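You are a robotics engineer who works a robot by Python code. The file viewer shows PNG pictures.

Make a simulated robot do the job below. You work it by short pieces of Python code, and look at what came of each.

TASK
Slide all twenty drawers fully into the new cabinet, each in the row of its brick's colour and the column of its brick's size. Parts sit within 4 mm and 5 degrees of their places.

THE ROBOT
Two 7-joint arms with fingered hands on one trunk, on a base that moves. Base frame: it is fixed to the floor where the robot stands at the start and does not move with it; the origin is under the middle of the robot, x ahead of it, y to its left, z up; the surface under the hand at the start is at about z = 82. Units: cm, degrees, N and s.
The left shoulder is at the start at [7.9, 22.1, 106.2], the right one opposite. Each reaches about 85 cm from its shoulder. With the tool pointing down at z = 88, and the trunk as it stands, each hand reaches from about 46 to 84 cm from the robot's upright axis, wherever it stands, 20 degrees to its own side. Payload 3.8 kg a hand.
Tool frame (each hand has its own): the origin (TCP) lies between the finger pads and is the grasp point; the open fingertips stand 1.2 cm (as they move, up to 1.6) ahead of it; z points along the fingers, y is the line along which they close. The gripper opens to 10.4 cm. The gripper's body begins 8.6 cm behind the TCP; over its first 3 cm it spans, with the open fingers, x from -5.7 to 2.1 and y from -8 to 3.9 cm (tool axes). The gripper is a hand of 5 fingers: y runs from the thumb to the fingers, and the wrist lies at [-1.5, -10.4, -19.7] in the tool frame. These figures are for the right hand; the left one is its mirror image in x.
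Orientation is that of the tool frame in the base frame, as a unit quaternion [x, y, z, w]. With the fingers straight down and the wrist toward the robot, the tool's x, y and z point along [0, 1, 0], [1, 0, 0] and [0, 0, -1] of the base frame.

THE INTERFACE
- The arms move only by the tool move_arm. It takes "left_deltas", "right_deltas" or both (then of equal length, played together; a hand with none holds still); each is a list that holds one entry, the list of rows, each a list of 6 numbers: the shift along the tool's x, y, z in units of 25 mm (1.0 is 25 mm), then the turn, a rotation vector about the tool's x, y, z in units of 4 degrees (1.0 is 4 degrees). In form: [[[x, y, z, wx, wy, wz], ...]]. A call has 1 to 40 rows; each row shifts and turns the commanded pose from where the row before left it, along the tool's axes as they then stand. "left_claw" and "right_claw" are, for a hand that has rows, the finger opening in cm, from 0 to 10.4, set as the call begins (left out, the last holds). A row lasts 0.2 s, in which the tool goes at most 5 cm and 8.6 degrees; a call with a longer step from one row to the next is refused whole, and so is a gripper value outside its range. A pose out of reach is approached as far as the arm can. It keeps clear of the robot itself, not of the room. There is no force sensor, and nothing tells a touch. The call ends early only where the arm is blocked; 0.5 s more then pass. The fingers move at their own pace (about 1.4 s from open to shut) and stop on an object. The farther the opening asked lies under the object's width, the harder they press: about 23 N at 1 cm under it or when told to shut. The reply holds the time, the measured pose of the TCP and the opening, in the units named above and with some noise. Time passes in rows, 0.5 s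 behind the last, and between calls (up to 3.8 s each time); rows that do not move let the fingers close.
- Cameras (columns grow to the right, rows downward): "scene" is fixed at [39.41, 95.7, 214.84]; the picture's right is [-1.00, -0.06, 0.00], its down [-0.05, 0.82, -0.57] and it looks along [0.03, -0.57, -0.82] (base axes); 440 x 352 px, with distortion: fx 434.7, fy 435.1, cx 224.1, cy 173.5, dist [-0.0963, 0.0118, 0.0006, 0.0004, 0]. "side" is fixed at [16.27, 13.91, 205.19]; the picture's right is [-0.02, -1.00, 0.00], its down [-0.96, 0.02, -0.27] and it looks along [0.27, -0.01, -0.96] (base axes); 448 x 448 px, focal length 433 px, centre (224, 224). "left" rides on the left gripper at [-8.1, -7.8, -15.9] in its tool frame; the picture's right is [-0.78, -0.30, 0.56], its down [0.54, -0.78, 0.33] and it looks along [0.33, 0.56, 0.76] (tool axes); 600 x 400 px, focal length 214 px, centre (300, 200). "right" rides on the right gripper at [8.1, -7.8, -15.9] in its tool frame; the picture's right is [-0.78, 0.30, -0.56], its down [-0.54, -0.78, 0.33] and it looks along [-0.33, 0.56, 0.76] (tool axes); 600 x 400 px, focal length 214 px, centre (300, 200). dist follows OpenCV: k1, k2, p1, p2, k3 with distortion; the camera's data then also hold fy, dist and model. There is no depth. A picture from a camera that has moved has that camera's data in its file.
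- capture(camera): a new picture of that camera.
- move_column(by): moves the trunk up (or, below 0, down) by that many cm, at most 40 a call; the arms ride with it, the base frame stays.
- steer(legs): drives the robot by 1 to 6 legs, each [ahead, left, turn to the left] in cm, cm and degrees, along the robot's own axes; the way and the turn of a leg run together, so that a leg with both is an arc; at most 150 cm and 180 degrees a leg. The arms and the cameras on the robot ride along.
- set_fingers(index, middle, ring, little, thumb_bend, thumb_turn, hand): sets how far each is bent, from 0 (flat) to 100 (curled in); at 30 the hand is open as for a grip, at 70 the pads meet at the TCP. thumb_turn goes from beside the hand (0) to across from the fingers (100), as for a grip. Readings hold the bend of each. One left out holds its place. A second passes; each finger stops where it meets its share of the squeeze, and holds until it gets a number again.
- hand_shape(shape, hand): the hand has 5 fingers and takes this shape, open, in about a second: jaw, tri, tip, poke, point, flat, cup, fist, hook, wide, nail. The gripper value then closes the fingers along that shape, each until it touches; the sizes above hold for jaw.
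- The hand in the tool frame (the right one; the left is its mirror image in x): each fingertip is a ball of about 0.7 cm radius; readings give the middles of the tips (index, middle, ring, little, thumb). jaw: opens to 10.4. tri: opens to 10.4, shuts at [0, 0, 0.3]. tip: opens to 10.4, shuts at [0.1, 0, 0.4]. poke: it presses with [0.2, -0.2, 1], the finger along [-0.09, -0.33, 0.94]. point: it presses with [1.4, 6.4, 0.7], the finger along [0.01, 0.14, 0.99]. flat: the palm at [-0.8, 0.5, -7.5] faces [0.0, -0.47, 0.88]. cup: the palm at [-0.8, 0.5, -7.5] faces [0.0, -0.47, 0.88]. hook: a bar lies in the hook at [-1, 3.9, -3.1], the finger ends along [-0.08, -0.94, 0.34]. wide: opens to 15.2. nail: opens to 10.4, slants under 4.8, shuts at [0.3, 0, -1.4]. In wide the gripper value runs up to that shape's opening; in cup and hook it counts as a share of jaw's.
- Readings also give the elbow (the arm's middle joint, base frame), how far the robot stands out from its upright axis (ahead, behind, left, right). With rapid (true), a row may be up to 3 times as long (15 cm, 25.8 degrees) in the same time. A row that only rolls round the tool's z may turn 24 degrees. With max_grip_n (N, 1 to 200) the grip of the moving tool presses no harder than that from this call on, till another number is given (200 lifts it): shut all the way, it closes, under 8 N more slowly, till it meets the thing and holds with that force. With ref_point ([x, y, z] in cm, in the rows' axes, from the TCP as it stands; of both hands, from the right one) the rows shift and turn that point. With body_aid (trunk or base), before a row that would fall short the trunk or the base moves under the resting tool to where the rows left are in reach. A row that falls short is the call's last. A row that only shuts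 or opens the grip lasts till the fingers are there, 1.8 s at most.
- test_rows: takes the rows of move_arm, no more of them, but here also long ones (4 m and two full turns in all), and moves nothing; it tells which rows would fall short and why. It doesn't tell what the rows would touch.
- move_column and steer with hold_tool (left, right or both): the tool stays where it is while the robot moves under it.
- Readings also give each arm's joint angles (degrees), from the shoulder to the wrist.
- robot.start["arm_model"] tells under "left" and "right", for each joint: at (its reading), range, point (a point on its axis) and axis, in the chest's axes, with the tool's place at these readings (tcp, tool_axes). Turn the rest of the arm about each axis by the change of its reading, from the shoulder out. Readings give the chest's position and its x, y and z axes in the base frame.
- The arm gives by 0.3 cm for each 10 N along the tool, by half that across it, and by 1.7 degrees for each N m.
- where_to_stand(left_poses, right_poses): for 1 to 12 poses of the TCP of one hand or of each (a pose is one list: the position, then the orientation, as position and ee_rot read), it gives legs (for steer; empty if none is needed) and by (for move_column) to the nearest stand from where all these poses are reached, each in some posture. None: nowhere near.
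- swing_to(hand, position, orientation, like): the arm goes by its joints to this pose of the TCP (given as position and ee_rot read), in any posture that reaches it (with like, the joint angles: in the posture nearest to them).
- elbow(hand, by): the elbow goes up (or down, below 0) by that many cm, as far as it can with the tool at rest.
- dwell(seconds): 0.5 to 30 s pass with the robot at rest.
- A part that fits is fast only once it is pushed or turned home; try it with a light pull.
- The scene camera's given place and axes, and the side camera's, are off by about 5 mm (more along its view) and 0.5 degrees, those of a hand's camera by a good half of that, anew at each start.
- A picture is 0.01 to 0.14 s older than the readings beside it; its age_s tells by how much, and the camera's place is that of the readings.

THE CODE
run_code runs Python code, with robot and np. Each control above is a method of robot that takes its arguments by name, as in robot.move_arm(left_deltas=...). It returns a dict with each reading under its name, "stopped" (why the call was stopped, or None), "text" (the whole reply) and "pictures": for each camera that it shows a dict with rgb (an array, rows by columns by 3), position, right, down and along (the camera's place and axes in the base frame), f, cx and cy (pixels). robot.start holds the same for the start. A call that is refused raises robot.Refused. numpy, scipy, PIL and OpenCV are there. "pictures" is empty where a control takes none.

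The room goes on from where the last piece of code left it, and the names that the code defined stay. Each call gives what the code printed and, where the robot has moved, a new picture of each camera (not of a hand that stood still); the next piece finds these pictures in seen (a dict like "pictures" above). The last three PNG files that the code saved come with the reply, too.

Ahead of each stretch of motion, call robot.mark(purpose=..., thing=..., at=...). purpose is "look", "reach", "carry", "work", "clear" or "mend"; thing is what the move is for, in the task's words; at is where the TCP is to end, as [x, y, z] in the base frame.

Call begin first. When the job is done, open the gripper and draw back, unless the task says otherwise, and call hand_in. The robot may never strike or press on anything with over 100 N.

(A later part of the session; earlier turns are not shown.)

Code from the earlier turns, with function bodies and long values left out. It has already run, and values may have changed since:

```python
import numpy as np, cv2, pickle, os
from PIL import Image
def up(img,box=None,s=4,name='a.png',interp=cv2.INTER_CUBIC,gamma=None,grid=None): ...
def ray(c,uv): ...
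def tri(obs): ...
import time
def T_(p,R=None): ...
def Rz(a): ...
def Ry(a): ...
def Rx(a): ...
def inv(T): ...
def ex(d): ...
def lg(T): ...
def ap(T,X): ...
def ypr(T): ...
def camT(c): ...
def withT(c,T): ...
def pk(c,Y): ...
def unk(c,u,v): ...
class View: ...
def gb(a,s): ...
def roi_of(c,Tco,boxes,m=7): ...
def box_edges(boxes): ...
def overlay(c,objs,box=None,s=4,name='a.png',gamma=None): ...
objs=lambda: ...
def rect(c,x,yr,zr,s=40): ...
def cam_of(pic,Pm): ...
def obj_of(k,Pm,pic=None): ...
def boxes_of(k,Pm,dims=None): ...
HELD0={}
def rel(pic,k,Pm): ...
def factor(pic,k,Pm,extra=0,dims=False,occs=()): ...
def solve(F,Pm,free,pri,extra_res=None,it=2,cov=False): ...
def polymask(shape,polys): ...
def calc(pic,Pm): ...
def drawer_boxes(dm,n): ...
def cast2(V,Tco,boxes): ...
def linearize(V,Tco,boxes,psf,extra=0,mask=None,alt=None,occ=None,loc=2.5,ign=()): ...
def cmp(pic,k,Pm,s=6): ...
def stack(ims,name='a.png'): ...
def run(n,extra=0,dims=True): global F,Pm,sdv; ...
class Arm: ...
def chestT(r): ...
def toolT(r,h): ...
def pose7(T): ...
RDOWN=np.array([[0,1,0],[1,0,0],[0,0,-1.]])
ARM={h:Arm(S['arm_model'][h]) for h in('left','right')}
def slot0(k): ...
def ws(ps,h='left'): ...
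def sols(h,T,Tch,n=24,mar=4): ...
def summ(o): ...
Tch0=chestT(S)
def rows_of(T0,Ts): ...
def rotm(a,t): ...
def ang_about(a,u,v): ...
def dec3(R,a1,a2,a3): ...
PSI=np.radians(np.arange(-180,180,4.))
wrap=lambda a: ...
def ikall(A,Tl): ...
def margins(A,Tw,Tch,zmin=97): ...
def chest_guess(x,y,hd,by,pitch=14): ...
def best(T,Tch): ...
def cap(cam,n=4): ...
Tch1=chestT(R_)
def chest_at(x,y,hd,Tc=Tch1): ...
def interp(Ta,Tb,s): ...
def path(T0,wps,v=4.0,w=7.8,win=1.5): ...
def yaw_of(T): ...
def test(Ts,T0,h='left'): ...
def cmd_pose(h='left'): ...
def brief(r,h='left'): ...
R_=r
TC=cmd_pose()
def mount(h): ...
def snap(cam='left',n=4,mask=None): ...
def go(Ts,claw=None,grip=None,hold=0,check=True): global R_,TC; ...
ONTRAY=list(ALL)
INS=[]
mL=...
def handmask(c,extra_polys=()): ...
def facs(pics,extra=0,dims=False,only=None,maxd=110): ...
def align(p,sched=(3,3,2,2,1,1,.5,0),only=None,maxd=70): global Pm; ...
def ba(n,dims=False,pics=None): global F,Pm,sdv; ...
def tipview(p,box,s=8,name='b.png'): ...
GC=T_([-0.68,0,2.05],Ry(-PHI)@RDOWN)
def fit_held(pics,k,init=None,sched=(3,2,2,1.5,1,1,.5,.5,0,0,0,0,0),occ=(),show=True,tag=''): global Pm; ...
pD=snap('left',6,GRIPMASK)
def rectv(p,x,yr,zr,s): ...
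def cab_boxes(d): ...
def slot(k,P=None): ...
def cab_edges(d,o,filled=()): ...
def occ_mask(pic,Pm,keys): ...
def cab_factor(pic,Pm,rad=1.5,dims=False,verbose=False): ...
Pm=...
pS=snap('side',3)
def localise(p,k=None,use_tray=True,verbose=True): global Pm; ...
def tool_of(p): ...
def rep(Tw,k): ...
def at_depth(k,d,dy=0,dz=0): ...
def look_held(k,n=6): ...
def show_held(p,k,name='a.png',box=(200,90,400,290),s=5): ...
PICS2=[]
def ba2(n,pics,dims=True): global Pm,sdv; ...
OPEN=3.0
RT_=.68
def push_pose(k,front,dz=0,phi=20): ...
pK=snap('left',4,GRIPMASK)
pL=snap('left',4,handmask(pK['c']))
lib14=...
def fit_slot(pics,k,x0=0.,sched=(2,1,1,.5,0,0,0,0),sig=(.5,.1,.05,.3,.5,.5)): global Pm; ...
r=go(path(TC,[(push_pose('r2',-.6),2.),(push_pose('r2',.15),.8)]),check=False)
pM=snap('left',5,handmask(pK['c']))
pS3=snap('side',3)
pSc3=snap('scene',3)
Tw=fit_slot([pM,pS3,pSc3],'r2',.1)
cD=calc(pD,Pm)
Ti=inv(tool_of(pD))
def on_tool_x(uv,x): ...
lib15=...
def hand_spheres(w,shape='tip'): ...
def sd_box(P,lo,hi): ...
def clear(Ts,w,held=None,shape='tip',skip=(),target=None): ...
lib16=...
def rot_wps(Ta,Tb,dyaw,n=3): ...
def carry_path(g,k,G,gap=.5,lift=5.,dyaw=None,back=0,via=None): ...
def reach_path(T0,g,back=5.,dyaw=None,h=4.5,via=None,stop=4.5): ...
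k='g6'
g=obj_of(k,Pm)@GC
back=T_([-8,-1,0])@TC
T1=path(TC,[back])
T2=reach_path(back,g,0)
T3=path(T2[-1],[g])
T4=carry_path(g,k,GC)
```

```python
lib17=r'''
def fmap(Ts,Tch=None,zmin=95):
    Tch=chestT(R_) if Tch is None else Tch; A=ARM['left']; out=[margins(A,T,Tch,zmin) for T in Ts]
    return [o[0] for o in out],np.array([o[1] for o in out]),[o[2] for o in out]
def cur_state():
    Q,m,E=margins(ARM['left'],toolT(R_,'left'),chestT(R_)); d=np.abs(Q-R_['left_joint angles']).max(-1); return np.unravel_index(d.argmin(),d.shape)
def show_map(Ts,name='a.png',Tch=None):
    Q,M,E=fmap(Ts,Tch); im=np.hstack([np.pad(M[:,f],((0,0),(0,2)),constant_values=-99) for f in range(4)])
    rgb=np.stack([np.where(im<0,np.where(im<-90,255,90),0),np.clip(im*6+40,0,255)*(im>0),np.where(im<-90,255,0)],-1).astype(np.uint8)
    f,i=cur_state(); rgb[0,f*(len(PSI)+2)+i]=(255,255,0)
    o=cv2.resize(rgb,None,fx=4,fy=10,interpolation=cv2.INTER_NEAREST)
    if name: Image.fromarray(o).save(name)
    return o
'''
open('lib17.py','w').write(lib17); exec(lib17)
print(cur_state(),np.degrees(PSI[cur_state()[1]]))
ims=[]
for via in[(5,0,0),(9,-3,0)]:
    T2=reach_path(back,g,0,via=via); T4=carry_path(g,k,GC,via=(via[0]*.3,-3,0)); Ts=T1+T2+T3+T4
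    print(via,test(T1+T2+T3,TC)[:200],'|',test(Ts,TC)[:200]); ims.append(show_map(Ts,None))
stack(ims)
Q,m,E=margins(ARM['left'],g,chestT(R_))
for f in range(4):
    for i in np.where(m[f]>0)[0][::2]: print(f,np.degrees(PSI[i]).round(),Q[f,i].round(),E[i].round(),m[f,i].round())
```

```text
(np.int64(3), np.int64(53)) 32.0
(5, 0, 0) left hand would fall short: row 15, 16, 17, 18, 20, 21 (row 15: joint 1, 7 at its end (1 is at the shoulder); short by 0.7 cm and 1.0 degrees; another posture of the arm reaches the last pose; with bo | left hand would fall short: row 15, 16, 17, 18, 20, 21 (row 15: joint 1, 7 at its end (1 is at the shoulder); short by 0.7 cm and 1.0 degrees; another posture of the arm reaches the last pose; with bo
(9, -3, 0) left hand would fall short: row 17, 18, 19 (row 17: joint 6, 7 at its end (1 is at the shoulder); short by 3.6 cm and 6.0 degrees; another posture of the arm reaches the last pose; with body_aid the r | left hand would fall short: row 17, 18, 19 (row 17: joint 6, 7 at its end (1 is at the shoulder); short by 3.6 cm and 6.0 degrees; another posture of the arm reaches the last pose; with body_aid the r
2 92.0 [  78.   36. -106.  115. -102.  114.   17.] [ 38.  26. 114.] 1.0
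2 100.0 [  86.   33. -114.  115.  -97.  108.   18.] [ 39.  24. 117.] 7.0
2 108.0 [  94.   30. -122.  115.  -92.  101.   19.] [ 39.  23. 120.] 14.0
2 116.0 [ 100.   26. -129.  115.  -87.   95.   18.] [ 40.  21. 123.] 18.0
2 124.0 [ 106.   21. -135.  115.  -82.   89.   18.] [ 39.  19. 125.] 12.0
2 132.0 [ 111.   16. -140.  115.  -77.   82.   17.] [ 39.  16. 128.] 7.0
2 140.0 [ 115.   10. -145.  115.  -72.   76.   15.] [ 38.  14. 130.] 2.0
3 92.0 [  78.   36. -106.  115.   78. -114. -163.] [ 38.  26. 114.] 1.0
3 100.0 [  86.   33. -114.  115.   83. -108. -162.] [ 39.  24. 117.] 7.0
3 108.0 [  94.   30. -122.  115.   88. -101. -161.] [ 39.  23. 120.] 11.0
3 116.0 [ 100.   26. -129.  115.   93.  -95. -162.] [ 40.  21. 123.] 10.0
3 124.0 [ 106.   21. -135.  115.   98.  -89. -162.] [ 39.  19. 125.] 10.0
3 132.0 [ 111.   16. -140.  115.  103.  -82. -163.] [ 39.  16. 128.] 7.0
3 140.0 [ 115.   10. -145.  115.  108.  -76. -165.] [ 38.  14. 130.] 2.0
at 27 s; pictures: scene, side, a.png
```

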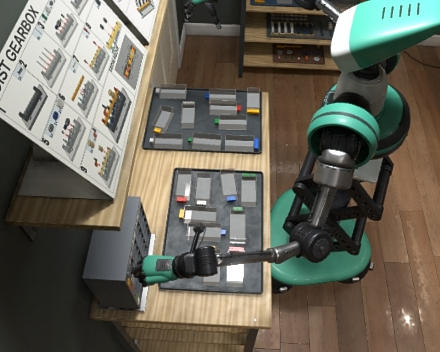

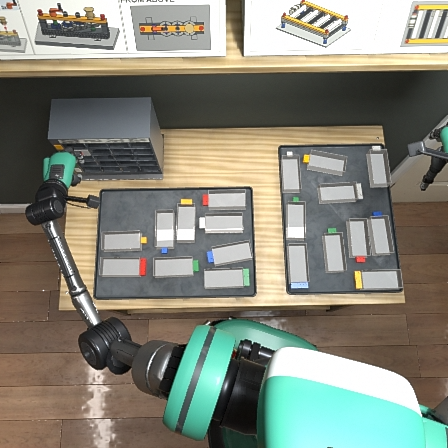

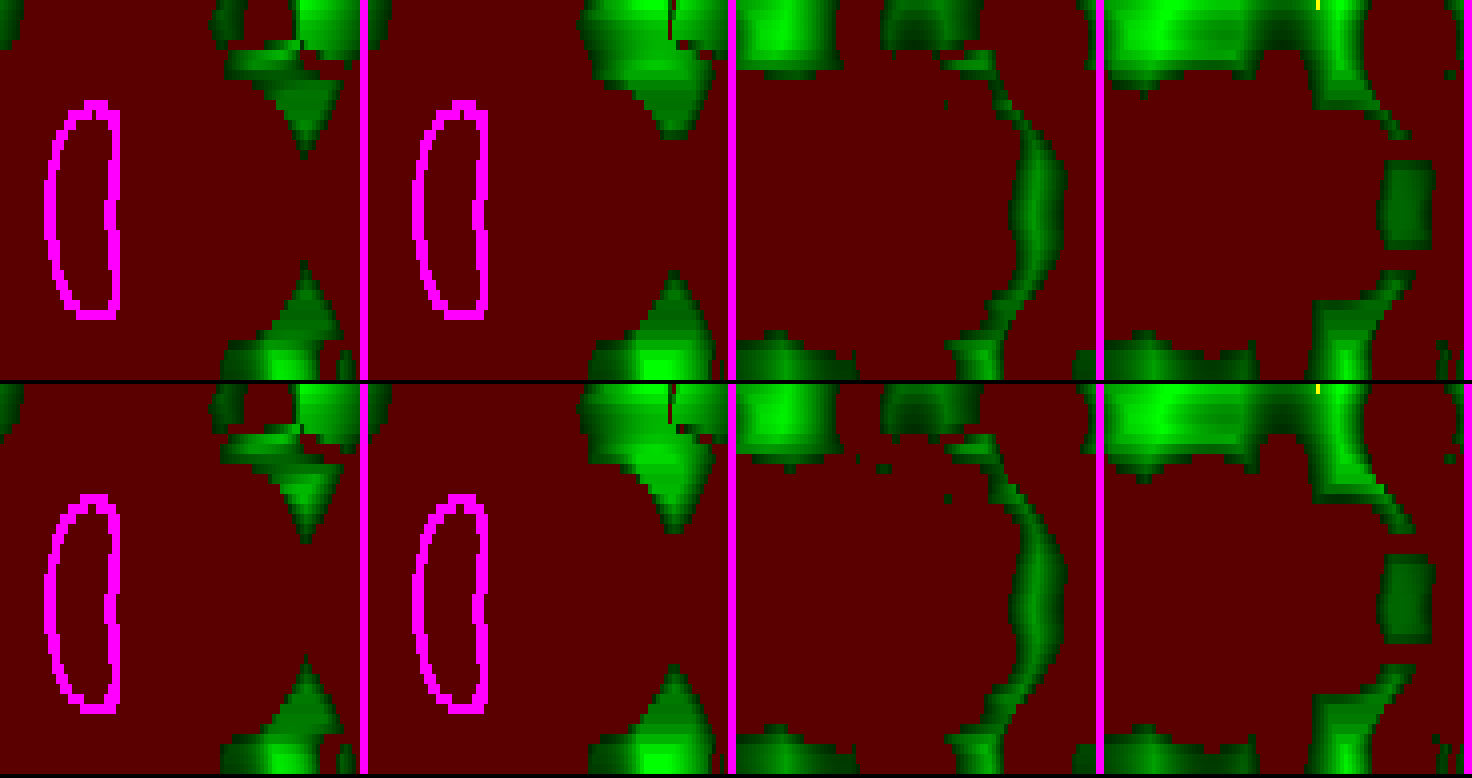

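```python
def fam_best(T,Tch,unw=None):
    Q,m,E=margins(ARM['left'],T,Tch,95)
    if Q is None: return '    far/near    '
    s=''
    for fs in((1,3),(0,2)):
        mm=m[list(fs)].copy(); mm[:,PSI<np.radians(10)]=-99; f,i=np.unravel_index(mm.argmax(),mm.shape); q=Q[fs[f],i]
        s+=' %3d(f%d p%3d j7%4d)'%(mm.max(),fs[f],np.degrees(PSI[i]),q[6])
    return s
sts=[(0,0,-19.7),(0,-10,-20),(-3,-12,-10),(-2,-15,-35)]
for k in ONTRAY:
    print('pick',k,'|'.join(fam_best(obj_of(k,Pm)@GC,chest_at(*st)).ljust(39) for st in sts))
for k in['g6','g4','r6','y2','w6','b2','w2']:
    for nm,T in(('pre ',at_depth(k,-2)@GC),('in  ',at_depth(k,6.5)@GC),('push',push_pose(k,0))):
        print(nm,k,'|'.join(fam_best(T,chest_at(*st)).ljust(39) for st in sts))
```

```text
pick r4   48(f3 p 80 j7 -79)  56(f2 p 96 j7  94)|  42(f3 p 84 j7 -93)  46(f2 p 96 j7  82)|  12(f3 p 12 j7-104)  12(f2 p 12 j7  75)|  35(f3 p 88 j7-103)  40(f0 p124 j7  62)
pick y4    5(f3 p104 j7-166)  12(f2 p132 j7   9)|  -1(f3 p148 j7 173)   3(f2 p112 j7  -2)|    far/near                           |   4(f3 p144 j7 167)   7(f2 p124 j7 -10)
pick w4   50(f3 p 84 j7 -76)  64(f2 p100 j7  96)|  45(f3 p 84 j7 -89)  56(f2 p108 j7  79)|  40(f3 p 84 j7 -94)  45(f2 p 96 j7  81)|  26(f3 p 68 j7 -96)  41(f0 p136 j7  53)
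pick b4   33(f1 p108 j7 -68)  33(f0 p108 j7 111)|  32(f1 p108 j7 -89)  40(f0 p119 j7  79)|  50(f3 p 84 j7 -77)  58(f2 p104 j7  92)|  22(f3 p 56 j7 -84)  26(f0 p156 j7  32)
pick g4    0(f1 p140 j7-171)  13(f2 p108 j7   2)|   8(f3 p100 j7 163)  20(f0 p119 j7  -6)|  14(f3 p104 j7 157)  16(f2 p108 j7 -20)|  16(f1 p100 j7 149)  16(f0 p100 j7 -30)
pick b2   12(f1 p 96 j7  69)  11(f2 p 52 j7-159)|  27(f1 p140 j7 136)  25(f0 p152 j7 -23)|  42(f1 p116 j7  70)  24(f0 p104 j7-131)|  21(f3 p 52 j7 -22)  23(f0 p176 j7  14)
pick y2   17(f3 p104 j7 149)  24(f0 p136 j7 -18)|  30(f1 p116 j7 141)  40(f0 p128 j7 -33)|  27(f3 p104 j7 129)  27(f2 p104 j7 -50)|  31(f1 p136 j7 140)  31(f0 p136 j7 -39)
pick r6   16(f1 p104 j7 154)  19(f0 p112 j7 -20)|  29(f1 p112 j7 141)  29(f0 p124 j7 -30)|  32(f1 p116 j7 139)  37(f0 p124 j7 -36)|  21(f1 p140 j7 147)  23(f0 p156 j7 -21)
pick w2     far/near                           |    far/near                           |    far/near                           |    far/near                           
pick y3     far/near                           |    far/near                           |    far/near                           |    far/near                           
pick g2     far/near                           |    far/near                           |    far/near                           |  16(f3 p124 j7-154)  16(f2 p124 j7  25)
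pick g3     far/near                           |  23(f3 p116 j7-133)  24(f2 p119 j7  45)|    far/near                           |  29(f3 p112 j7-128)  29(f2 p112 j7  51)
pick b3     far/near                           |    far/near                           |    far/near                           |    far/near                           
pick w3     far/near                           |    far/near                           |    far/near                           |    far/near                           
pick w6     far/near                           |    far/near                           |    far/near                           |    far/near                           
pick r3   20(f3 p 84 j7 111)  19(f2 p 92 j7 -64)|  27(f3 p108 j7 129)  26(f2 p108 j7 -50)|  30(f3 p100 j7 115)  26(f2 p112 j7 -57)|  22(f3 p104 j7 134)  21(f2 p108 j7 -42)
pick y6   46(f3 p 84 j7  17)  29(f2 p108 j7-142)|  39(f3 p 80 j7  10)  25(f2 p104 j7-146)|  48(f3 p 88 j7  -3)  14(f2 p124 j7-156)|  18(f3 p 56 j7 -12)  18(f2 p100 j7-150)
pick b6   19(f3 p112 j7 147)  19(f2 p112 j7 -32)|   2(f3 p 20 j7  68)   2(f2 p 20 j7-111)|  11(f3 p 44 j7  76)   9(f2 p116 j7 -42)|    far/near                           
pick g6   10(f3 p112 j7-161)  18(f2 p116 j7  18)|   7(f3 p116 j7-164)  14(f2 p108 j7  13)|  -2(f3 p 88 j7 174)  15(f2 p112 j7   2)|   7(f1 p128 j7-164)   7(f0 p104 j7   6)
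pre  g6   34(f1 p 96 j7  49)  31(f0 p 92 j7-133)|  31(f1 p112 j7  30)  29(f0 p124 j7-138)|  51(f1 p104 j7  19)  25(f0 p144 j7  98)|  26(f3 p 48 j7 -17)  19(f0 p164 j7  50)
in   g6   50(f1 p100 j7  47)  39(f0 p108 j7-126)|  46(f1 p104 j7  19)  28(f0 p144 j7 128)|  53(f3 p 76 j7   4)  19(f0 p144 j7 146)|  32(f3 p 48 j7 -15)  30(f0 p136 j7 126)
push g6   48(f1 p108 j7  92)  16(f2 p 56 j7-155)|  43(f1 p116 j7 105)  34(f0 p140 j7  -7)|  59(f3 p 92 j7  21)  28(f2 p108 j7-136)|  28(f3 p 52 j7 -22)  31(f0 p152 j7  30)
pre  g4   32(f1 p108 j7  44)  32(f0 p108 j7-135)|  31(f1 p116 j7   0)  28(f0 p136 j7 123)|  51(f1 p104 j7  -1)  33(f0 p136 j7 138)|  28(f3 p 44 j7 -28)  24(f0 p176 j7  60)
in   g4   47(f1 p104 j7  34)  38(f0 p124 j7-131)|  46(f1 p108 j7  -2)  34(f0 p140 j7 127)|  41(f3 p 52 j7 -15)  19(f2 p 16 j7 152)|  35(f3 p 44 j7 -28)  34(f0 p148 j7 101)
push g4   45(f1 p112 j7  94)  24(f0 p152 j7  -5)|  43(f1 p112 j7  -8)  43(f0 p116 j7  65)|  48(f3 p 76 j7 -14)  24(f2 p112 j7 138)|  36(f1 p164 j7-131)  36(f0 p164 j7  48)
pre  r6   28(f1 p 80 j7  34)  28(f0 p 84 j7-143)|  32(f3 p 52 j7   3)  12(f0 p144 j7 125)|  50(f3 p 64 j7   7)  17(f0 p144 j7 150)|  28(f3 p 40 j7 -14)  14(f2 p 20 j7 157)
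in   r6   48(f3 p 64 j7  25)  37(f0 p112 j7-133)|  43(f3 p 56 j7   4)  18(f0 p144 j7 153)|  56(f3 p 68 j7   4)  16(f0 p144 j7 155)|  34(f3 p 40 j7 -14)  21(f0 p132 j7 145)
push r6   42(f1 p100 j7  66)  24(f2 p 72 j7-142)|  37(f1 p104 j7  39)  36(f0 p108 j7-134)|  65(f3 p 84 j7  15)  36(f0 p124 j7-130)|  29(f3 p 44 j7 -17)  20(f0 p140 j7  49)
pre  y2   36(f3 p 44 j7  -8)  17(f0 p128 j7 154)|  37(f3 p 40 j7 -26)  28(f0 p112 j7 143)|  39(f1 p 88 j7 -28)  36(f0 p124 j7 135)|  30(f3 p 24 j7 -45)  30(f2 p 24 j7 134)
in   y2   45(f3 p 52 j7  -7)  24(f0 p136 j7 147)|  35(f1 p 76 j7 -27)  35(f0 p124 j7 135)|    far/near                           |    far/near                           
push y2   40(f3 p 52 j7  -9)  30(f0 p124 j7 126)|  44(f3 p 44 j7 -33)  41(f0 p104 j7 130)|  20(f3 p 12 j7 -46)  20(f2 p 12 j7 133)|  16(f1 p 24 j7 -56)  16(f0 p 24 j7 123)
pre  w6   39(f1 p104 j7  62)  23(f0 p 96 j7-126)|  35(f1 p119 j7  48)  35(f0 p119 j7-131)|  53(f1 p108 j7  23)  34(f0 p136 j7-127)|  25(f1 p168 j7-137)  25(f0 p168 j7  42)
in   w6   52(f1 p108 j7  58)  33(f0 p104 j7-125)|  49(f1 p112 j7  24)  35(f0 p140 j7-135)|  49(f3 p 76 j7   2)  14(f2 p 12 j7 156)|  34(f1 p156 j7-108)  35(f0 p144 j7  92)
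push w6   52(f1 p112 j7 105)  13(f0 p164 j7  -3)|  44(f1 p116 j7 121)  37(f0 p144 j7  -3)|  54(f3 p 92 j7  20)  34(f2 p104 j7-137)|  28(f3 p 56 j7 -26)  37(f0 p156 j7  27)
pre  b2   32(f3 p 52 j7 -10)  25(f0 p132 j7 143)|  37(f3 p 48 j7 -29)  33(f0 p116 j7 135)|  37(f1 p100 j7 -36)  37(f0 p119 j7 132)|  29(f1 p172 j7 -91)  29(f0 p140 j7 103)
in   b2   44(f1 p100 j7  -5)  30(f0 p136 j7 141)|  32(f1 p100 j7 -37)  32(f0 p112 j7 137)|    far/near                           |    far/near                           
push b2   40(f1 p108 j7 -14)  40(f0 p119 j7  98)|  40(f3 p 52 j7 -40)  40(f0 p112 j7 109)|  12(f3 p 12 j7 -56)  12(f2 p 12 j7 123)|   4(f1 p 20 j7 -68)   4(f0 p 20 j7 111)
pre  w2   35(f1 p124 j7 -18)  35(f0 p132 j7 126)|  37(f3 p 56 j7 -34)  41(f0 p132 j7 107)|  29(f3 p 12 j7 -47)  29(f2 p 16 j7 133)|  20(f1 p 59 j7 -56)  20(f0 p 59 j7 123)
in   w2   50(f1 p112 j7 -12)  41(f0 p136 j7 126)|  24(f3 p 12 j7 -47)  24(f2 p 12 j7 132)|    far/near                           |    far/near                           
push w2   37(f3 p 68 j7 -19)  49(f0 p124 j7  30)|  29(f3 p 36 j7 -54)  29(f2 p 36 j7 125)|    far/near                           |    far/near
at 27 s; pictures: none, as the robot has not moved
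```

```python
lib18=r'''
def grip_T(roll=0,phi=5.):
    """tool in the drawer's frame; roll>0 leans the wrist toward the little finger's side"""
    P=T_([0,0,1.65],Rx(-roll)); return P@T_([-0.58,0,.40],Ry(-phi)@RDOWN)
def bottleneck(Ts,Tch,start=None,zmin=95,full=False):
    Q,M,E=fmap(Ts,Tch,zmin); n=len(PSI)
    if any(q is None for q in Q): return (-50,None) if full else -50
    V=M[0].copy()
    if start is None: V[[0,2]]=-99; V[:,PSI<0]=-99
    else: V[:]=-99; V[start]=99
    hist=[]
    for t in range(1,len(Ts)):
        best=np.full((4,n),-99.); arg=np.zeros((4,n,2),int)
        for s in(0,1,-1,2,-2,3,-3,4,-4):
            Qp=np.roll(Q[t-1],s,1); Vp=np.roll(V,s,1); ok=np.abs(Q[t][:,None]-Qp[None]).max(-1)<45
            c=np.where(ok,Vp[None],-99); f=c.argmax(1); c=c.max(1); m=c>best; best[m]=c[m]; arg[m]=np.stack([f,np.broadcast_to((np.arange(n)-s)%n,f.shape)],-1)[m]
        V=np.minimum(best,M[t]); hist.append(arg)
    if not full: return V.max()
    st=np.unravel_index(V.argmax(),V.shape); qs=[np.r_[Q[-1][st],np.degrees(PSI[st[1]]),M[-1][st]]]
    for t in range(len(Ts)-2,-1,-1): st=tuple(hist[t][st]); qs.append(np.r_[Q[t][st],np.degrees(PSI[st[1]]),M[t][st]])
    return V.max(),np.array(qs[::-1])
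def cycle_margin(k,Tch,roll,sgn=None,vias=((0,0,0),(5,0,0),(9,0,0)),Td=None):
    G=grip_T(roll); g=(obj_of(k,Pm) if Td is None else Td)@G; d=wrap(yaw_of(slot(k)@G)-yaw_of(g)); out=[]
    for dy in ([d] if abs(d)<150 else [d,d-360*np.sign(d)]):
        for via in vias:
            T4=[g]+carry_path(g,k,G,dyaw=dy,via=via)+[at_depth(k,3)@G,at_depth(k,6)@G]; out.append((bottleneck(T4[::-1],Tch),dy,via))
    return max(out,key=lambda x:x[0])
'''
open('lib18.py','w').write(lib18); exec(lib18)
print(np.round(grip_T(20)[:3,:3]@[1.5,-10.4,-19.7],1))
t=time.time()
for st in[(0,0,-19.7),(0,-10,-20),(2,-10,-12)]:
    print(st)
    for k in['g6','g4','y4','r6','y2','b2','b6','r3','g3']:
        print('  ',k,['%d/%d/%d'%(m,d,v[0]) for roll in(-15,0,15,25) for m,d,v in[cycle_margin(k,chest_at(*st),roll,vias=((0,0,0),(6,0,0)))]])
print(time.time()-t)
```

```text
[-12.1   7.8  17.1]
(0, 0, -19.7)
   g6 ['-1/-91/0', '-13/-91/0', '8/-91/6', '-1/-91/6']
   g4 ['5/-91/0', '-4/-91/6', '4/-91/6', '0/-91/6']
   y4 ['7/-178/0', '6/-178/6', '8/-178/6', '6/-178/6']
   r6 ['21/-88/6', '12/-88/6', '1/-88/6', '-2/-88/6']
   y2 ['16/-91/0', '17/-91/0', '13/-91/6', '14/-91/6']
   b2 ['2/0/6', '6/0/6', '16/0/6', '22/0/6']
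   b6 ['11/0/6', '4/0/6', '0/0/6', '-2/0/6']
   r3 ['10/0/6', '16/0/6', '16/0/6', '15/0/6']
   g3 ['-1/178/0', '-50/178/0', '-50/178/0', '-50/178/0']
(0, -10, -20)
   g6 ['-3/-91/0', '10/-91/6', '-1/-91/6', '-1/-91/6']
   g4 ['14/-91/0', '13/-91/6', '1/-91/6', '-3/-91/6']
   y4 ['-50/-178/0', '5/-178/0', '12/-178/6', '11/-178/6']
   r6 ['27/-88/6', '22/-88/6', '13/-88/6', '9/-88/6']
   y2 ['27/-91/6', '29/-91/6', '12/-91/0', '-50/-91/0']
   b2 ['15/0/6', '21/0/0', '5/0/0', '-50/0/0']
   b6 ['-2/0/6', '-50/0/0', '-50/0/0', '-50/0/0']
   r3 ['15/0/6', '11/0/6', '9/0/6', '10/0/6']
   g3 ['28/178/6', '22/178/0', '-50/178/0', '-50/178/0']
(2, -10, -12)
   g6 ['-2/-91/0', '9/-91/6', '6/-91/6', '-1/-91/6']
   g4 ['10/-91/0', '13/-91/6', '3/-91/6', '-1/-91/6']
   y4 ['-50/-178/0', '-50/-178/0', '4/-178/0', '1/-178/0']
   r6 ['31/-88/6', '23/-88/6', '13/-88/6', '8/-88/6']
   y2 ['16/-91/0', '27/-91/0', '16/-91/0', '-50/-91/0']
   b2 ['14/0/6', '23/0/6', '10/0/0', '-50/0/0']
   b6 ['1/0/6', '-6/0/6', '-50/0/0', '-50/0/0']
   r3 ['16/0/6', '14/0/6', '13/0/6', '12/0/6']
   g3 ['29/178/0', '16/178/0', '-50/178/0', '-50/178/0']
13.48822569847107
at 27 s; pictures: none, as the robot has not moved
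```

```python
def chest_h(dz):
    s=-dz/14.; return interp(Tch1,Tch0,s) if dz<=0 else T_([-.5*dz/7,0,dz])@Tch1
def pm(T,Tch,j7=None):
    Q,m,E=margins(ARM['left'],T,Tch,96)
    if Q is None: return -50
    m=m[[1,3]].copy(); m[:,(PSI<np.radians(15))|(PSI>np.radians(150))]=-99
    if j7 is not None: q7=Q[[1,3],:,6]; m[(q7<j7[0])|(q7>j7[1])]=-49
    return m.max()
def kmargin(k,Tch,roll,Td=None):
    G=grip_T(roll); Td=obj_of(k,Pm) if Td is None else Td; h=ypr(Td)[3]
    j7=(-100,200) if abs(h)<30 else (0,200) if 60<h<120 else (-200,100) if -120<h<-60 else None
    m=pm(Td@G,Tch,j7)
    if m<0: return m
    return min(m,pm(T_([0,0,5])@Td@G,Tch,j7),pm(at_depth(k,-2)@G,Tch,(-120,120)),pm(at_depth(k,6)@G,Tch,(-120,120)),pm(push_pose(k,-5),Tch,(-120,120)))
KS=[k for k in ONTRAY if k not in('w2','w3')]; ROLLS=(-20,-10,0,10,20)
ST=[(x,y,hd,dz) for x,hd in((3,0),(-3,0),(2,-10),(0,-20),(-1,-30),(-2,-40)) for y in(5,0,-5,-10,-15,-20) for dz in(7,0,-7,-14)]
t=time.time(); TAB=np.array([[[kmargin(k,chest_at(*st[:3],chest_h(st[3])),ro) for ro in ROLLS] for k in KS] for st in ST]); print(time.time()-t)
B=TAB.max(-1)
print(' '*22,'  '.join(k.rjust(3) for k in KS))
for j,k in enumerate(KS):
    i=B[:,j].argmax(); print(k,str(ST[i]).ljust(19),'  '.join('%3d'%v for v in B[i]),'roll',ROLLS[TAB[i,j].argmax()])
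print()
for i in np.argsort(-np.minimum(B,15).clip(0).sum(1))[:8]: print('  ',str(ST[i]).ljust(19),'  '.join('%3d'%v for v in B[i]))
```

```text
42.45286774635315
                        r4   y4   w4   b4   g4   b2   y2   r6   y3   g2   g3   b3   w6   r3   y6   b6   g6
r4 (3, -5, 0, 7)        48  -50   55   53   16   31   24   23  -50  -50  -50  -50  -50   24   33   22    7 roll -20
y4 (-2, 0, -40, 7)      31   15   30   29   10   18   33   20   15  -50   30  -50  -50   30   31   14   -2 roll 20
w4 (3, 5, 0, 7)         41  -50   57   55   13   30   19   16  -50  -50  -50  -50  -50    2   14   29    9 roll -10
b4 (3, 0, 0, 7)         44  -50   57   57   15   29   20   18  -50  -50  -50  -50  -50   13   24   28    8 roll 10
g4 (-1, -20, -30, 7)    37  -50   32   27   31  -50  -50   36   16   -1   13   -7    0   20   34   -1   10 roll -20
b2 (-3, 0, 0, 7)        29  -50   45   53   16   38   25   20  -50  -50  -50  -50  -50   11   22   38   16 roll -20
y2 (-2, -10, -40, 7)    33    6   31   25   19   19   38   31   26   12   33  -50  -50   26   32    8    1 roll -20
r6 (0, -20, -20, 7)     35  -50   33   31   25  -50    1   40  -50  -50   17  -50  -50   22   37    4   12 roll -10
y3 (2, -20, -10, -7)    35    1   31   32   22   16   24   29   36   10   24   19    8   24   25  -50   11 roll -20
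g2 (-2, -5, -40, 0)     22    9   21   21   16   17   27   21   25   18   22  -50  -50   24   21    7    0 roll -10
g3 (-2, -10, -40, 7)    33    6   31   25   19   19   38   31   26   12   33  -50  -50   26   32    8    1 roll -10
b3 (-1, -20, -30, 0)    29   -2   29   22   25  -50    4   25   33  -50   29   26   11   19   25   -6   12 roll -20
w6 (-2, -20, -40, 0)    27    0   22   19   22  -50  -50   18   31  -50   19   25   13   15   18  -50   10 roll 0
r3 (0, -5, -20, 7)      38  -50   37   37   14   29   25   25  -50  -50    5  -50  -50   35   38   17    1 roll 20
y6 (3, -15, 0, 7)       35  -50   43   47   16   19   24   34  -50  -50  -50  -50  -50   24   48   15   10 roll 10
b6 (-3, 0, 0, 7)        29  -50   45   53   16   38   25   20  -50  -50  -50  -50  -50   11   22   38   16 roll 20
g6 (-3, -15, 0, 7)     -50  -50   17   33   17  -50  -50   31  -50  -50  -50  -50  -50   16   47   23   17 roll -20

   (-2, -15, -40, 0)    25    5   24   18   23   18   28   18   29   13   26   25    9   17   23   -4    6
   (0, -15, -20, -7)    22    6   27   23   18   13   29   20   27   12   24   20    9   24   22  -50    7
   (2, -20, -10, -7)    35    1   31   32   22   16   24   29   36   10   24   19    8   24   25  -50   11
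   (0, -20, -20, -7)    25    4   29   26   22   13   16   22   30   10   26   22    8   20   18  -50    7
   (-1, -15, -30, -7)   19    8   19   18   14   10   25   14   23   14   20   20    8   21   15  -50    2
   (-2, -10, -40, 0)    24   10   21   19   20   18   28   19   27   18   24   13    2   22   24   -3    1
   (-1, -10, -30, -7)   16   11   16   15   11   11   23   16   19   16   18   16    3   19   18   -6    4
   (-1, -15, -30, 0)    27    5   25   23   25   19   34   26   30   13   28    9    3   22   26   -5    6
at 27 s; pictures: none, as the robot has not moved
```

```python
lib19=r'''
VIAS=[(0,0,0),(3,0,0),(6,0,0),(9,0,0),(12,0,0),(6,0,4),(9,0,4),(0,0,4),(3,-6,0),(6,6,0),(-4,0,0),(-8,0,0)]
def minclear(c,ign=()): return min([v[0] for k,v in c.items() if k not in ign] or [9])
def plan(k,roll=0,sgn=None,T0=None,back=5.,depth=6.,need=6,Td=None,phi=5.,verbose=True):
    T0=TC if T0 is None else T0; G=grip_T(roll,phi); g=(obj_of(k,Pm) if Td is None else Td)@G; Tch=chestT(R_)
    dy=wrap(yaw_of(g)-yaw_of(T0))
    if sgn and dy*sgn<0: dy+=360*sgn
    dc=wrap(yaw_of(slot(k)@G)-yaw_of(g))
    if sgn and dc*sgn>0: dc-=360*sgn
    pre=[] if T0 is TC else path(TC,[T0]); cand=[]
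    for via in VIAS:
        Tr=reach_path(T0,g,back,dy,via=via,stop=0,h=3.2); c=clear(Tr[1:-3],OPEN,skip=[k])
        m=bottleneck([TC]+pre+Tr,Tch,cur_state())
        if minclear(c)>.7 and m>0: cand.append((-min(m,need+8)+.5*len(Tr)+.1*np.abs(via).sum(),via,Tr,m,c))
    cc=[]
    for via in VIAS:
        Tc_=carry_path(g,k,G,dyaw=dc,via=via); c=clear(Tc_[2:-3],1.5,inv(G),skip=[k]); m=bottleneck(([g]+Tc_+[at_depth(k,depth)@G])[::-1],Tch)
        if minclear(c)>.7 and m>0: cc.append((-min(m,need+8)+.5*len(Tc_)+.1*np.abs(via).sum(),via,Tc_,m,c))
    cand.sort(key=lambda x:x[0]); cc.sort(key=lambda x:x[0]); tx='no candidates %d %d'%(len(cand),len(cc))
    for _,v1,Tr,m1,c1 in cand[:5]:
        tx=test(pre+Tr,TC)
        if not tx.startswith('every'): 
            if verbose: print('  reach',v1,round(m1),tx[:130])
            continue
        for _,v2,Tc_,m2,c2 in cc[:5]:
            tx=test(pre+Tr+Tc_+[at_depth(k,depth)@G,push_pose(k,-5.5,2.4),push_pose(k,-5.5),push_pose(k,0)],TC)
            if tx.startswith('every'):
                print(k,'roll',roll,'reach',v1,len(Tr),round(m1),c1,'\n   carry',v2,len(Tc_),round(m2),c2,'\n   at grip',clear([T_([0,0,4])@g,g],OPEN,skip=[k]))
                return dict(k=k,G=G,g=g,Tr=Tr,via=v2,dc=dc,depth=depth,roll=roll)
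            if verbose: print('  carry',v1,v2,round(m2),tx[:130])
    print('NO PLAN',k,tx[:200]); return None
NAME={'r':'red','y':'yellow','b':'blue','g':'green','w':'white'}
def thing(k): return 'drawer with the %s 2x%s brick'%(NAME[k[0]],k[1])
'''
open('lib19.py','w').write(lib19); exec(lib19)
back=T_([-7.5,-3,.5])@TC
t=time.time(); PL=plan('y6',0,T0=back,back=0); print(time.time()-t)
if PL:
    robot.mark(purpose='clear',thing=thing('r2'),at=pose7(back)[:3]); go(path(TC,[T_([-2,0,0])@TC,back]))
    robot.mark(purpose='reach',thing=thing('y6'),at=pose7(PL['g'])[:3])
    R_=robot.hand_shape(shape='tip',hand='left'); brief(R_)
    pN=snap('left',4,mL); localise(pN); pN['Tw']=fit_slot([pN],'r2',0); show_held(pN,'r2',box=(220,90,420,260),s=4)
```

```text
y6 roll 0 reach (6, 0, 0) 24 20 {'g3': (2.59, 18, 16), 'b6': (3.62, 15, 16), 'r3': (4.91, 17, 0), 'g2': (5.28, 13, 0)} 
   carry (6, 0, 0) 21 18 {'g3': (2.58, 0, 32), 'cab': (2.59, 15, 74), 'r3': (2.74, 0, 62), 'b3': (2.77, 0, 74)} 
   at grip {'g3': (1.55, 1, 18), 'r3': (2.6, 1, 11), 'b3': (4.41, 1, 11), 'b6': (7.63, 1, 20)}
2.5735130310058594
  t 28.0 rows 4 w 2.85 err [ 0.03  0.02 -0.1  -0.19  0.24  0.15] q [-15  32  61 108  56 -66 -18] elb [10 39 99] ch 121.73
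t 28.9 stopped None pos [54.1, 48.73, 99.08] w 9.89 q [-15.0, 32.6, 60.8, 108.0, 55.7, -66.2, -17.5] elb [10.73, 38.82, 98.79] chest [-0.76, 0.17, 121.73]
  tips [[-0.12, 5.8, 0.28], [0.9, -0.33, -4.24], [2.5, -0.65, -5.51], [3.6, -0.84, -6.25], [0.06, -5.78, 0.22]] [30.0, 90.0, 95.0, 96.0, 33.0, 100.0]
loc 22left [ 0.043  0.025  0.068 -0.012 -0.03  -0.102] sd [0.008 0.014 0.009] [('cab', 53, 0.18)] tool-cmd [ 0.02  0.08 -0.11 -0.15  0.15  0.08]
Traceback (most recent call last):
  File "code45", line 43, in <module>
    pN=snap('left',4,mL); localise(pN); pN['Tw']=fit_slot([pN],'r2',0); show_held(pN,'r2',box=(220,90,420,260),s=4)
                                                                        ~~~~~~~~~^^^^^^^^^^^^^^^^^^^^^^^^^^^^^^^^^^
ValueError: matmul: Input operand 1 does not have enough dimensions (has 0, gufunc core with signature (n?,k),(k,m?)->(n?,m?) requires 1)
at 29 s; pictures: scene, left, side
```

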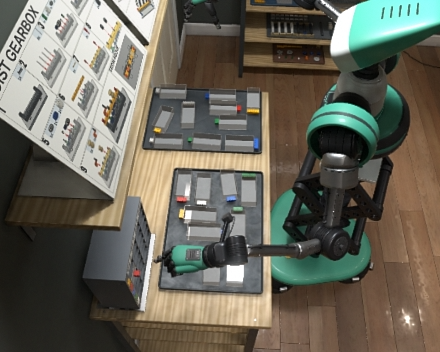

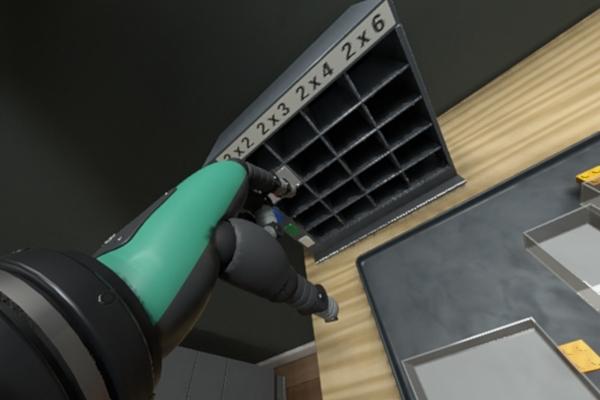

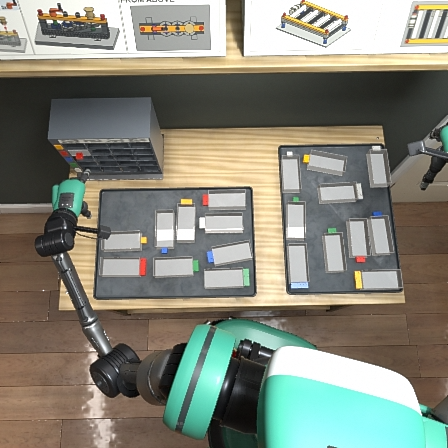

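```python
lib20=r'''
def refit_tray(p,k):
    global Pm
    old=Pm[k].copy()
    for e in(1.5,1,.5,0,0,0): Pm=solve(facs([p],e,False,[k]),Pm,[k],{k:(old,np.array([.3,.3,2.]))})
    return Pm[k]-old
def do_reach(PL,Tr=None):
    k=PL['k']; robot.mark(purpose='reach',thing=thing(k),at=pose7(PL['g'])[:3])
    r=go(Tr or PL['Tr'],claw=OPEN); p=snap('left',4); p['mask']=handmask(p['c']); pres=p['present']; p['present']=[j for j in pres if j!=k]; localise(p); p['present']=pres
    d=refit_tray(p,k); tp=ap(inv(obj_of(k,Pm))@tool_of(p),p['tips'][[0,4]]); PICS2.append(p)
    print('refit',np.round(d,2),'index',np.round(tp[0],2),'thumb',np.round(tp[1],2)); return p
'''
open('lib20.py','w').write(lib20); exec(lib20)
PL=plan('y6',0,back=0)
p=do_reach(PL); print(R_['left_fingertips'])
overlay(calc(p,Pm),[(obj_of(k,Pm),boxes_of(k,Pm)) for k in ONTRAY],(200,90,400,300),6,'a.png',gamma=.8);
```

```text
y6 roll 0 reach (6, 0, 0) 24 19 {'g3': (2.59, 18, 16), 'b6': (3.62, 15, 16), 'r3': (4.91, 17, 0), 'g2': (5.28, 13, 0)} 
   carry (6, 0, 0) 21 17 {'g3': (2.58, 0, 32), 'cab': (2.59, 15, 74), 'r3': (2.74, 0, 62), 'b3': (2.77, 0, 74)} 
   at grip {'g3': (1.55, 1, 18), 'r3': (2.6, 1, 11), 'b3': (4.41, 1, 11), 'b6': (7.63, 1, 20)}
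  t 34.5 rows 24 w 2.76 err [-0.14 -0.09  0.09  0.07  0.11 -0.09] q [ 32  13 -55 101  39 -65 -12] elb [26 19 97] ch 121.76
loc 23left [-0.093  0.005  0.015  0.051  0.     0.074] sd [0.037 0.029 0.032] [] tool-cmd [-0.04 -0.04  0.04  0.02  0.14 -0.15]
refit [0.09 0.22 0.09] index [ 1.72 -0.15  1.73] thumb [-2.68 -0.18  1.56]
[[-0.02, 2.08, 0.46], [0.95, -0.44, -4.7], [2.51, -0.74, -5.47], [3.6, -0.84, -6.25], [-0.04, -2.32, 0.25]]
at 35 s; pictures: scene, left, side, a.png
```

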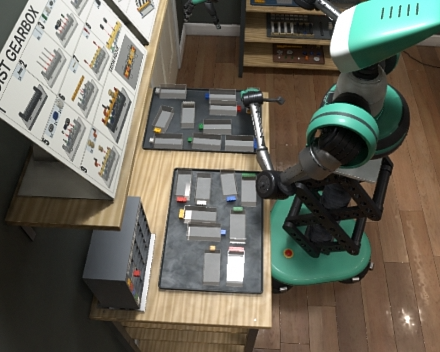

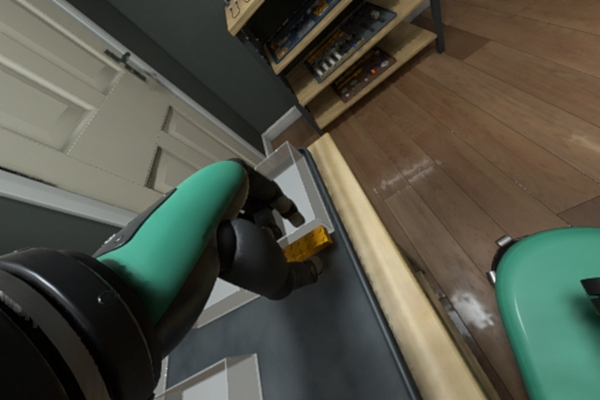

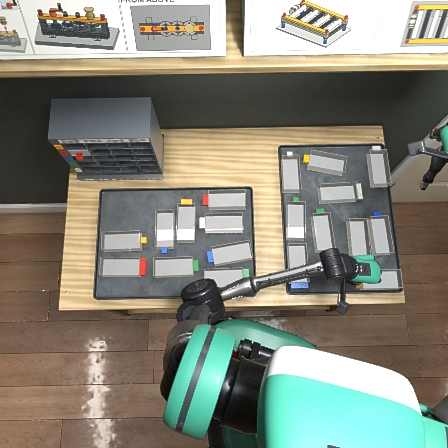

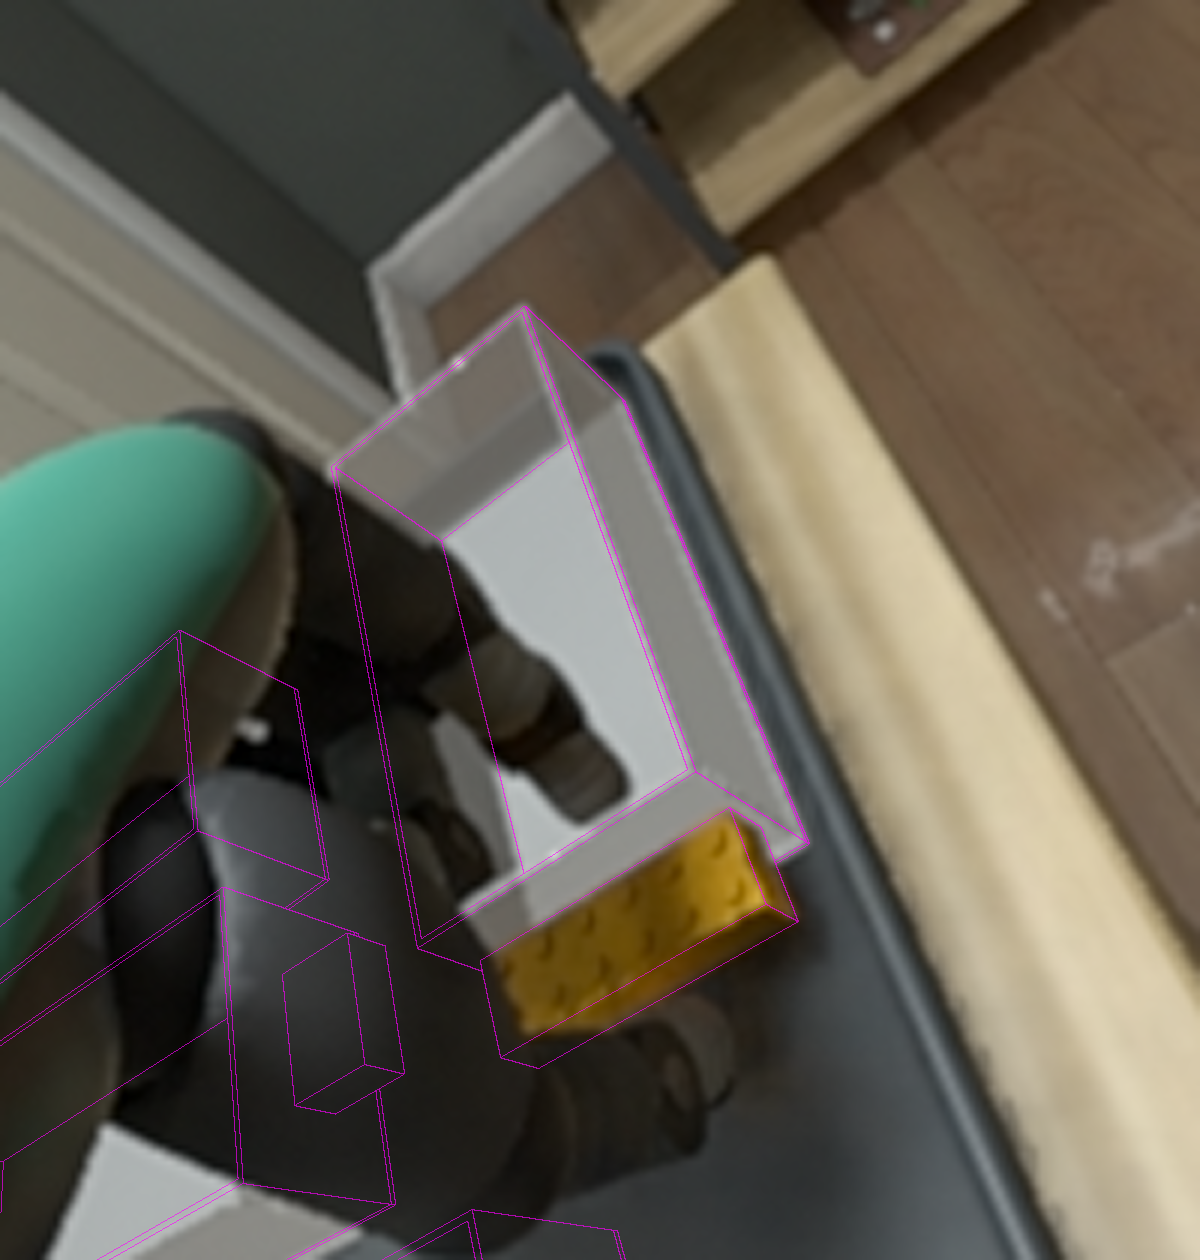

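```python
r=go([TC],claw=0,grip=10,check=False); print(r['left_fingertips'],r['left_bend'])
p=snap('left',5); up(p['c']['rgb'],(200,90,400,300),6,'a.png',gamma=.6); pT=p
```

```text
t 36.0 rows 1 w 1.47 err [-0.14 -0.08  0.09  0.07  0.11 -0.09] q [ 32  13 -55 101  39 -65 -12] elb [26 19 97] ch 121.76
[[-0.03, 1.28, 0.43], [0.84, -0.24, -5.27], [2.49, -0.67, -6.08], [3.6, -0.67, -6.72], [0.0, -1.71, 0.22]] [66.0, 97.0, 99.0, 100.0, 62.0, 100.0]
at 36 s; pictures: scene, left, side, a.png
```

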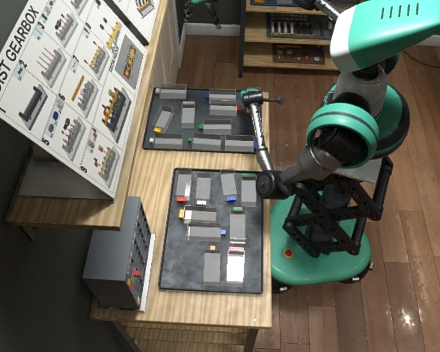

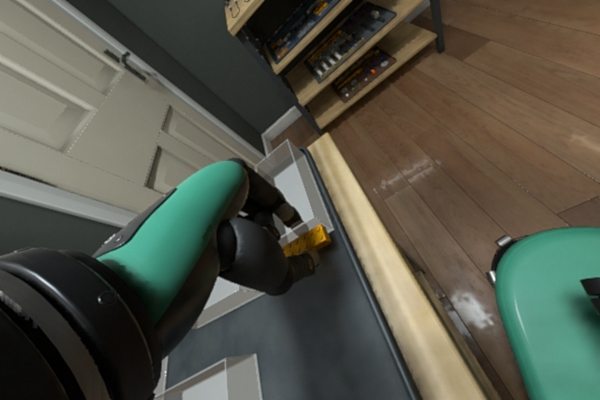

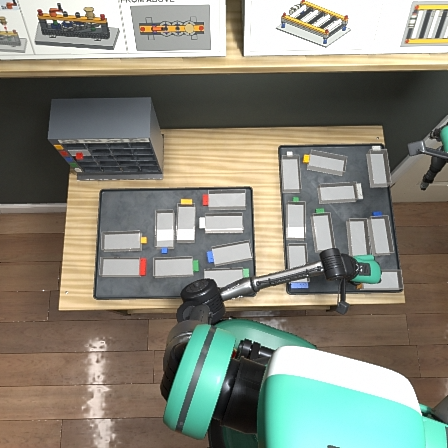

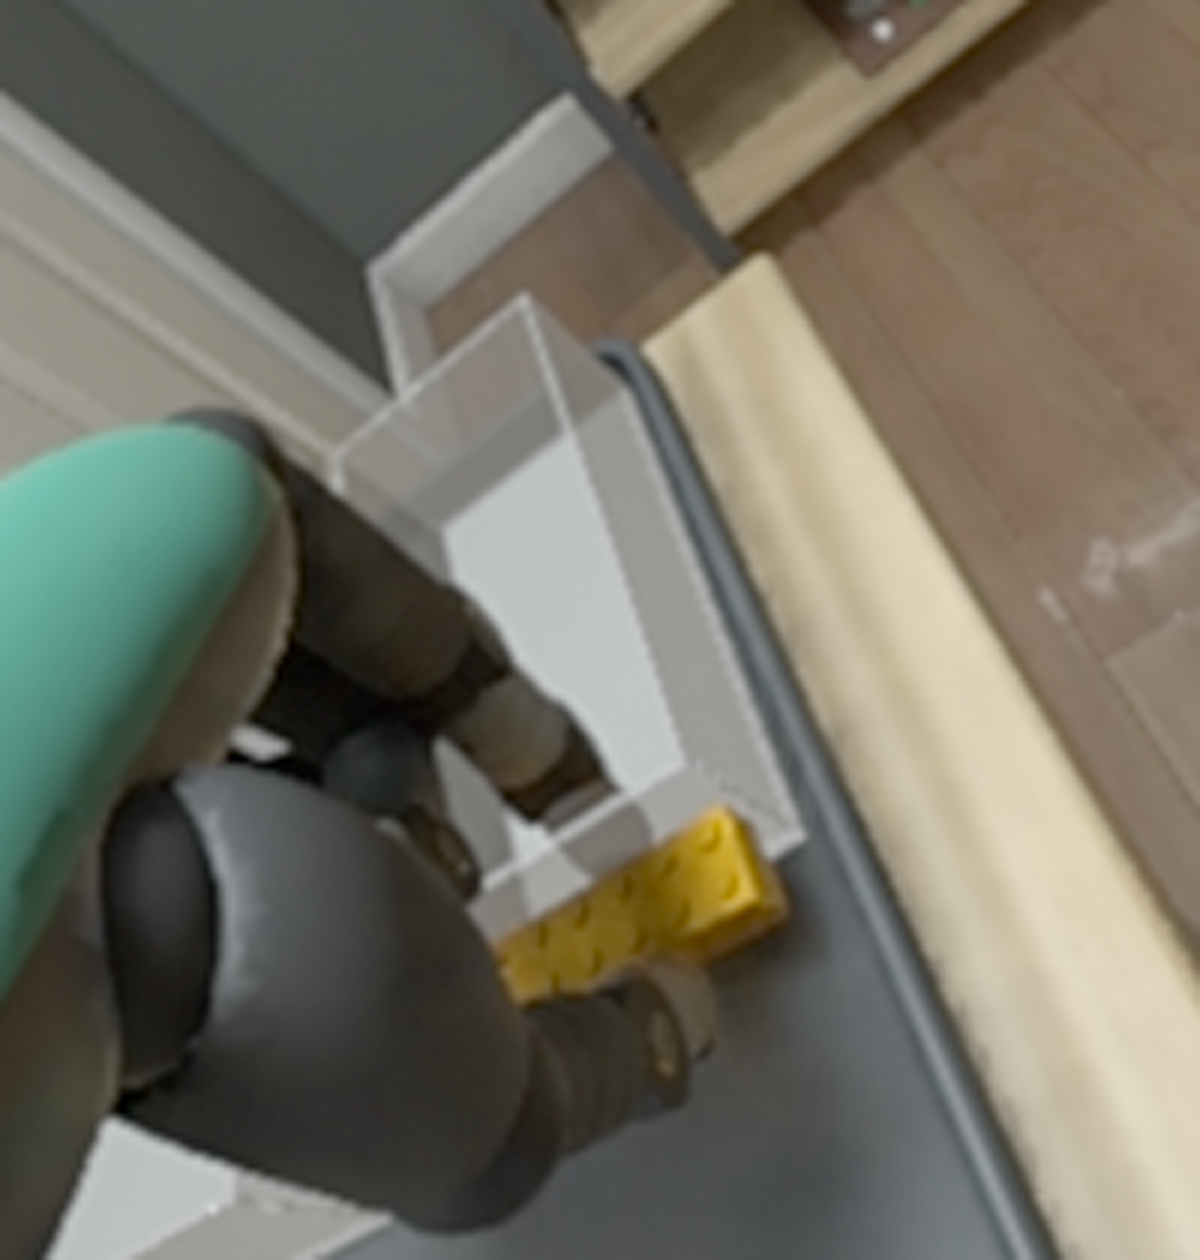

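```python
_o=[(-1200,900),(-300,600),(0,485),(150,412),(225,402),(280,440),(350,505),(450,578),(490,615),(516,665),(575,705),(622,780),(655,830),(650,862),(595,890),(545,835),(498,795),(445,742),(450,795),(486,865),(478,910),(510,970),(525,998),(600,984),(655,950),(705,965),(724,1030),(692,1104),(570,1162),(500,1230),(300,1205),(100,1125),(-200,1600),(-240,1860),(-1200,1860)]
GRIPMASK=polymask((400,600),[[(200+x/6-.5,90+y/6-.5) for x,y in _o]])
k='y6'; GC=PL['G']; ONTRAY.remove(k); pT['present']=list(ONTRAY); pT['mask']=GRIPMASK; localise(pT)
Th=fit_held([pT],k); print('world',ypr(obj_of('h'+k,Pm,pT)))
robot.mark(purpose='carry',thing=thing(k),at=pose7(at_depth(k,6.5)@GC)[:3])
g=TC.copy(); r=go(path(TC,[(T_([0.8,0.8,5.5])@TC,2.5)])); print(r['left_fingertips'],r['left_bend'])
p=snap('left',5,GRIPMASK); localise(p); Th=fit_held([p],k,Pm['h'+k]); print('world',ypr(obj_of('h'+k,Pm,p)))
overlay(calc(p,Pm),[(obj_of('h'+k,Pm,p),boxes_of(k,Pm))],(230,120,350,280),6,'a.png',gamma=.7);
```

```text
loc 24left [-0.086  0.019  0.012  0.039  0.     0.074] sd [0.037 0.027 0.031] [] tool-cmd [-0.06 -0.02  0.04  0.03  0.13 -0.14]
held y6 [ 0.053  0.204 -0.027 -0.562 -0.568 -1.103] sd [0.035 0.02  0.045 0.149 0.134 0.097] rms [5.6] [1660]
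world [ 32.785 -25.487  82.499 -90.709  -0.539  -0.434]
  t 37.2 rows 4 w 1.47 err [-0.08 -0.1   0.16 -0.04  0.11 -0.09] q [ 36  13 -52 107  42 -72  -9] elb [28 18 98] ch 121.76
[[-0.03, 1.28, 0.43], [0.71, -0.2, -5.77], [2.49, -0.48, -6.59], [3.7, -0.63, -6.93], [0.0, -1.71, 0.22]] [66.0, 100.0, 100.0, 100.0, 62.0, 100.0]
loc 25left [-0.085  0.025 -0.026 -0.015 -0.008  0.025] sd [0.033 0.02  0.031] [] tool-cmd [-0.05  0.    0.22 -0.05  0.07 -0.09]
held y6 [ 0.053  0.205 -0.031 -0.684 -0.535 -1.131] sd [0.038 0.02  0.049 0.152 0.143 0.095] rms [6.8] [1701]
world [ 33.588 -24.73   87.818 -90.793  -0.592  -0.614]
at 37 s; pictures: scene, left, side, a.png
```

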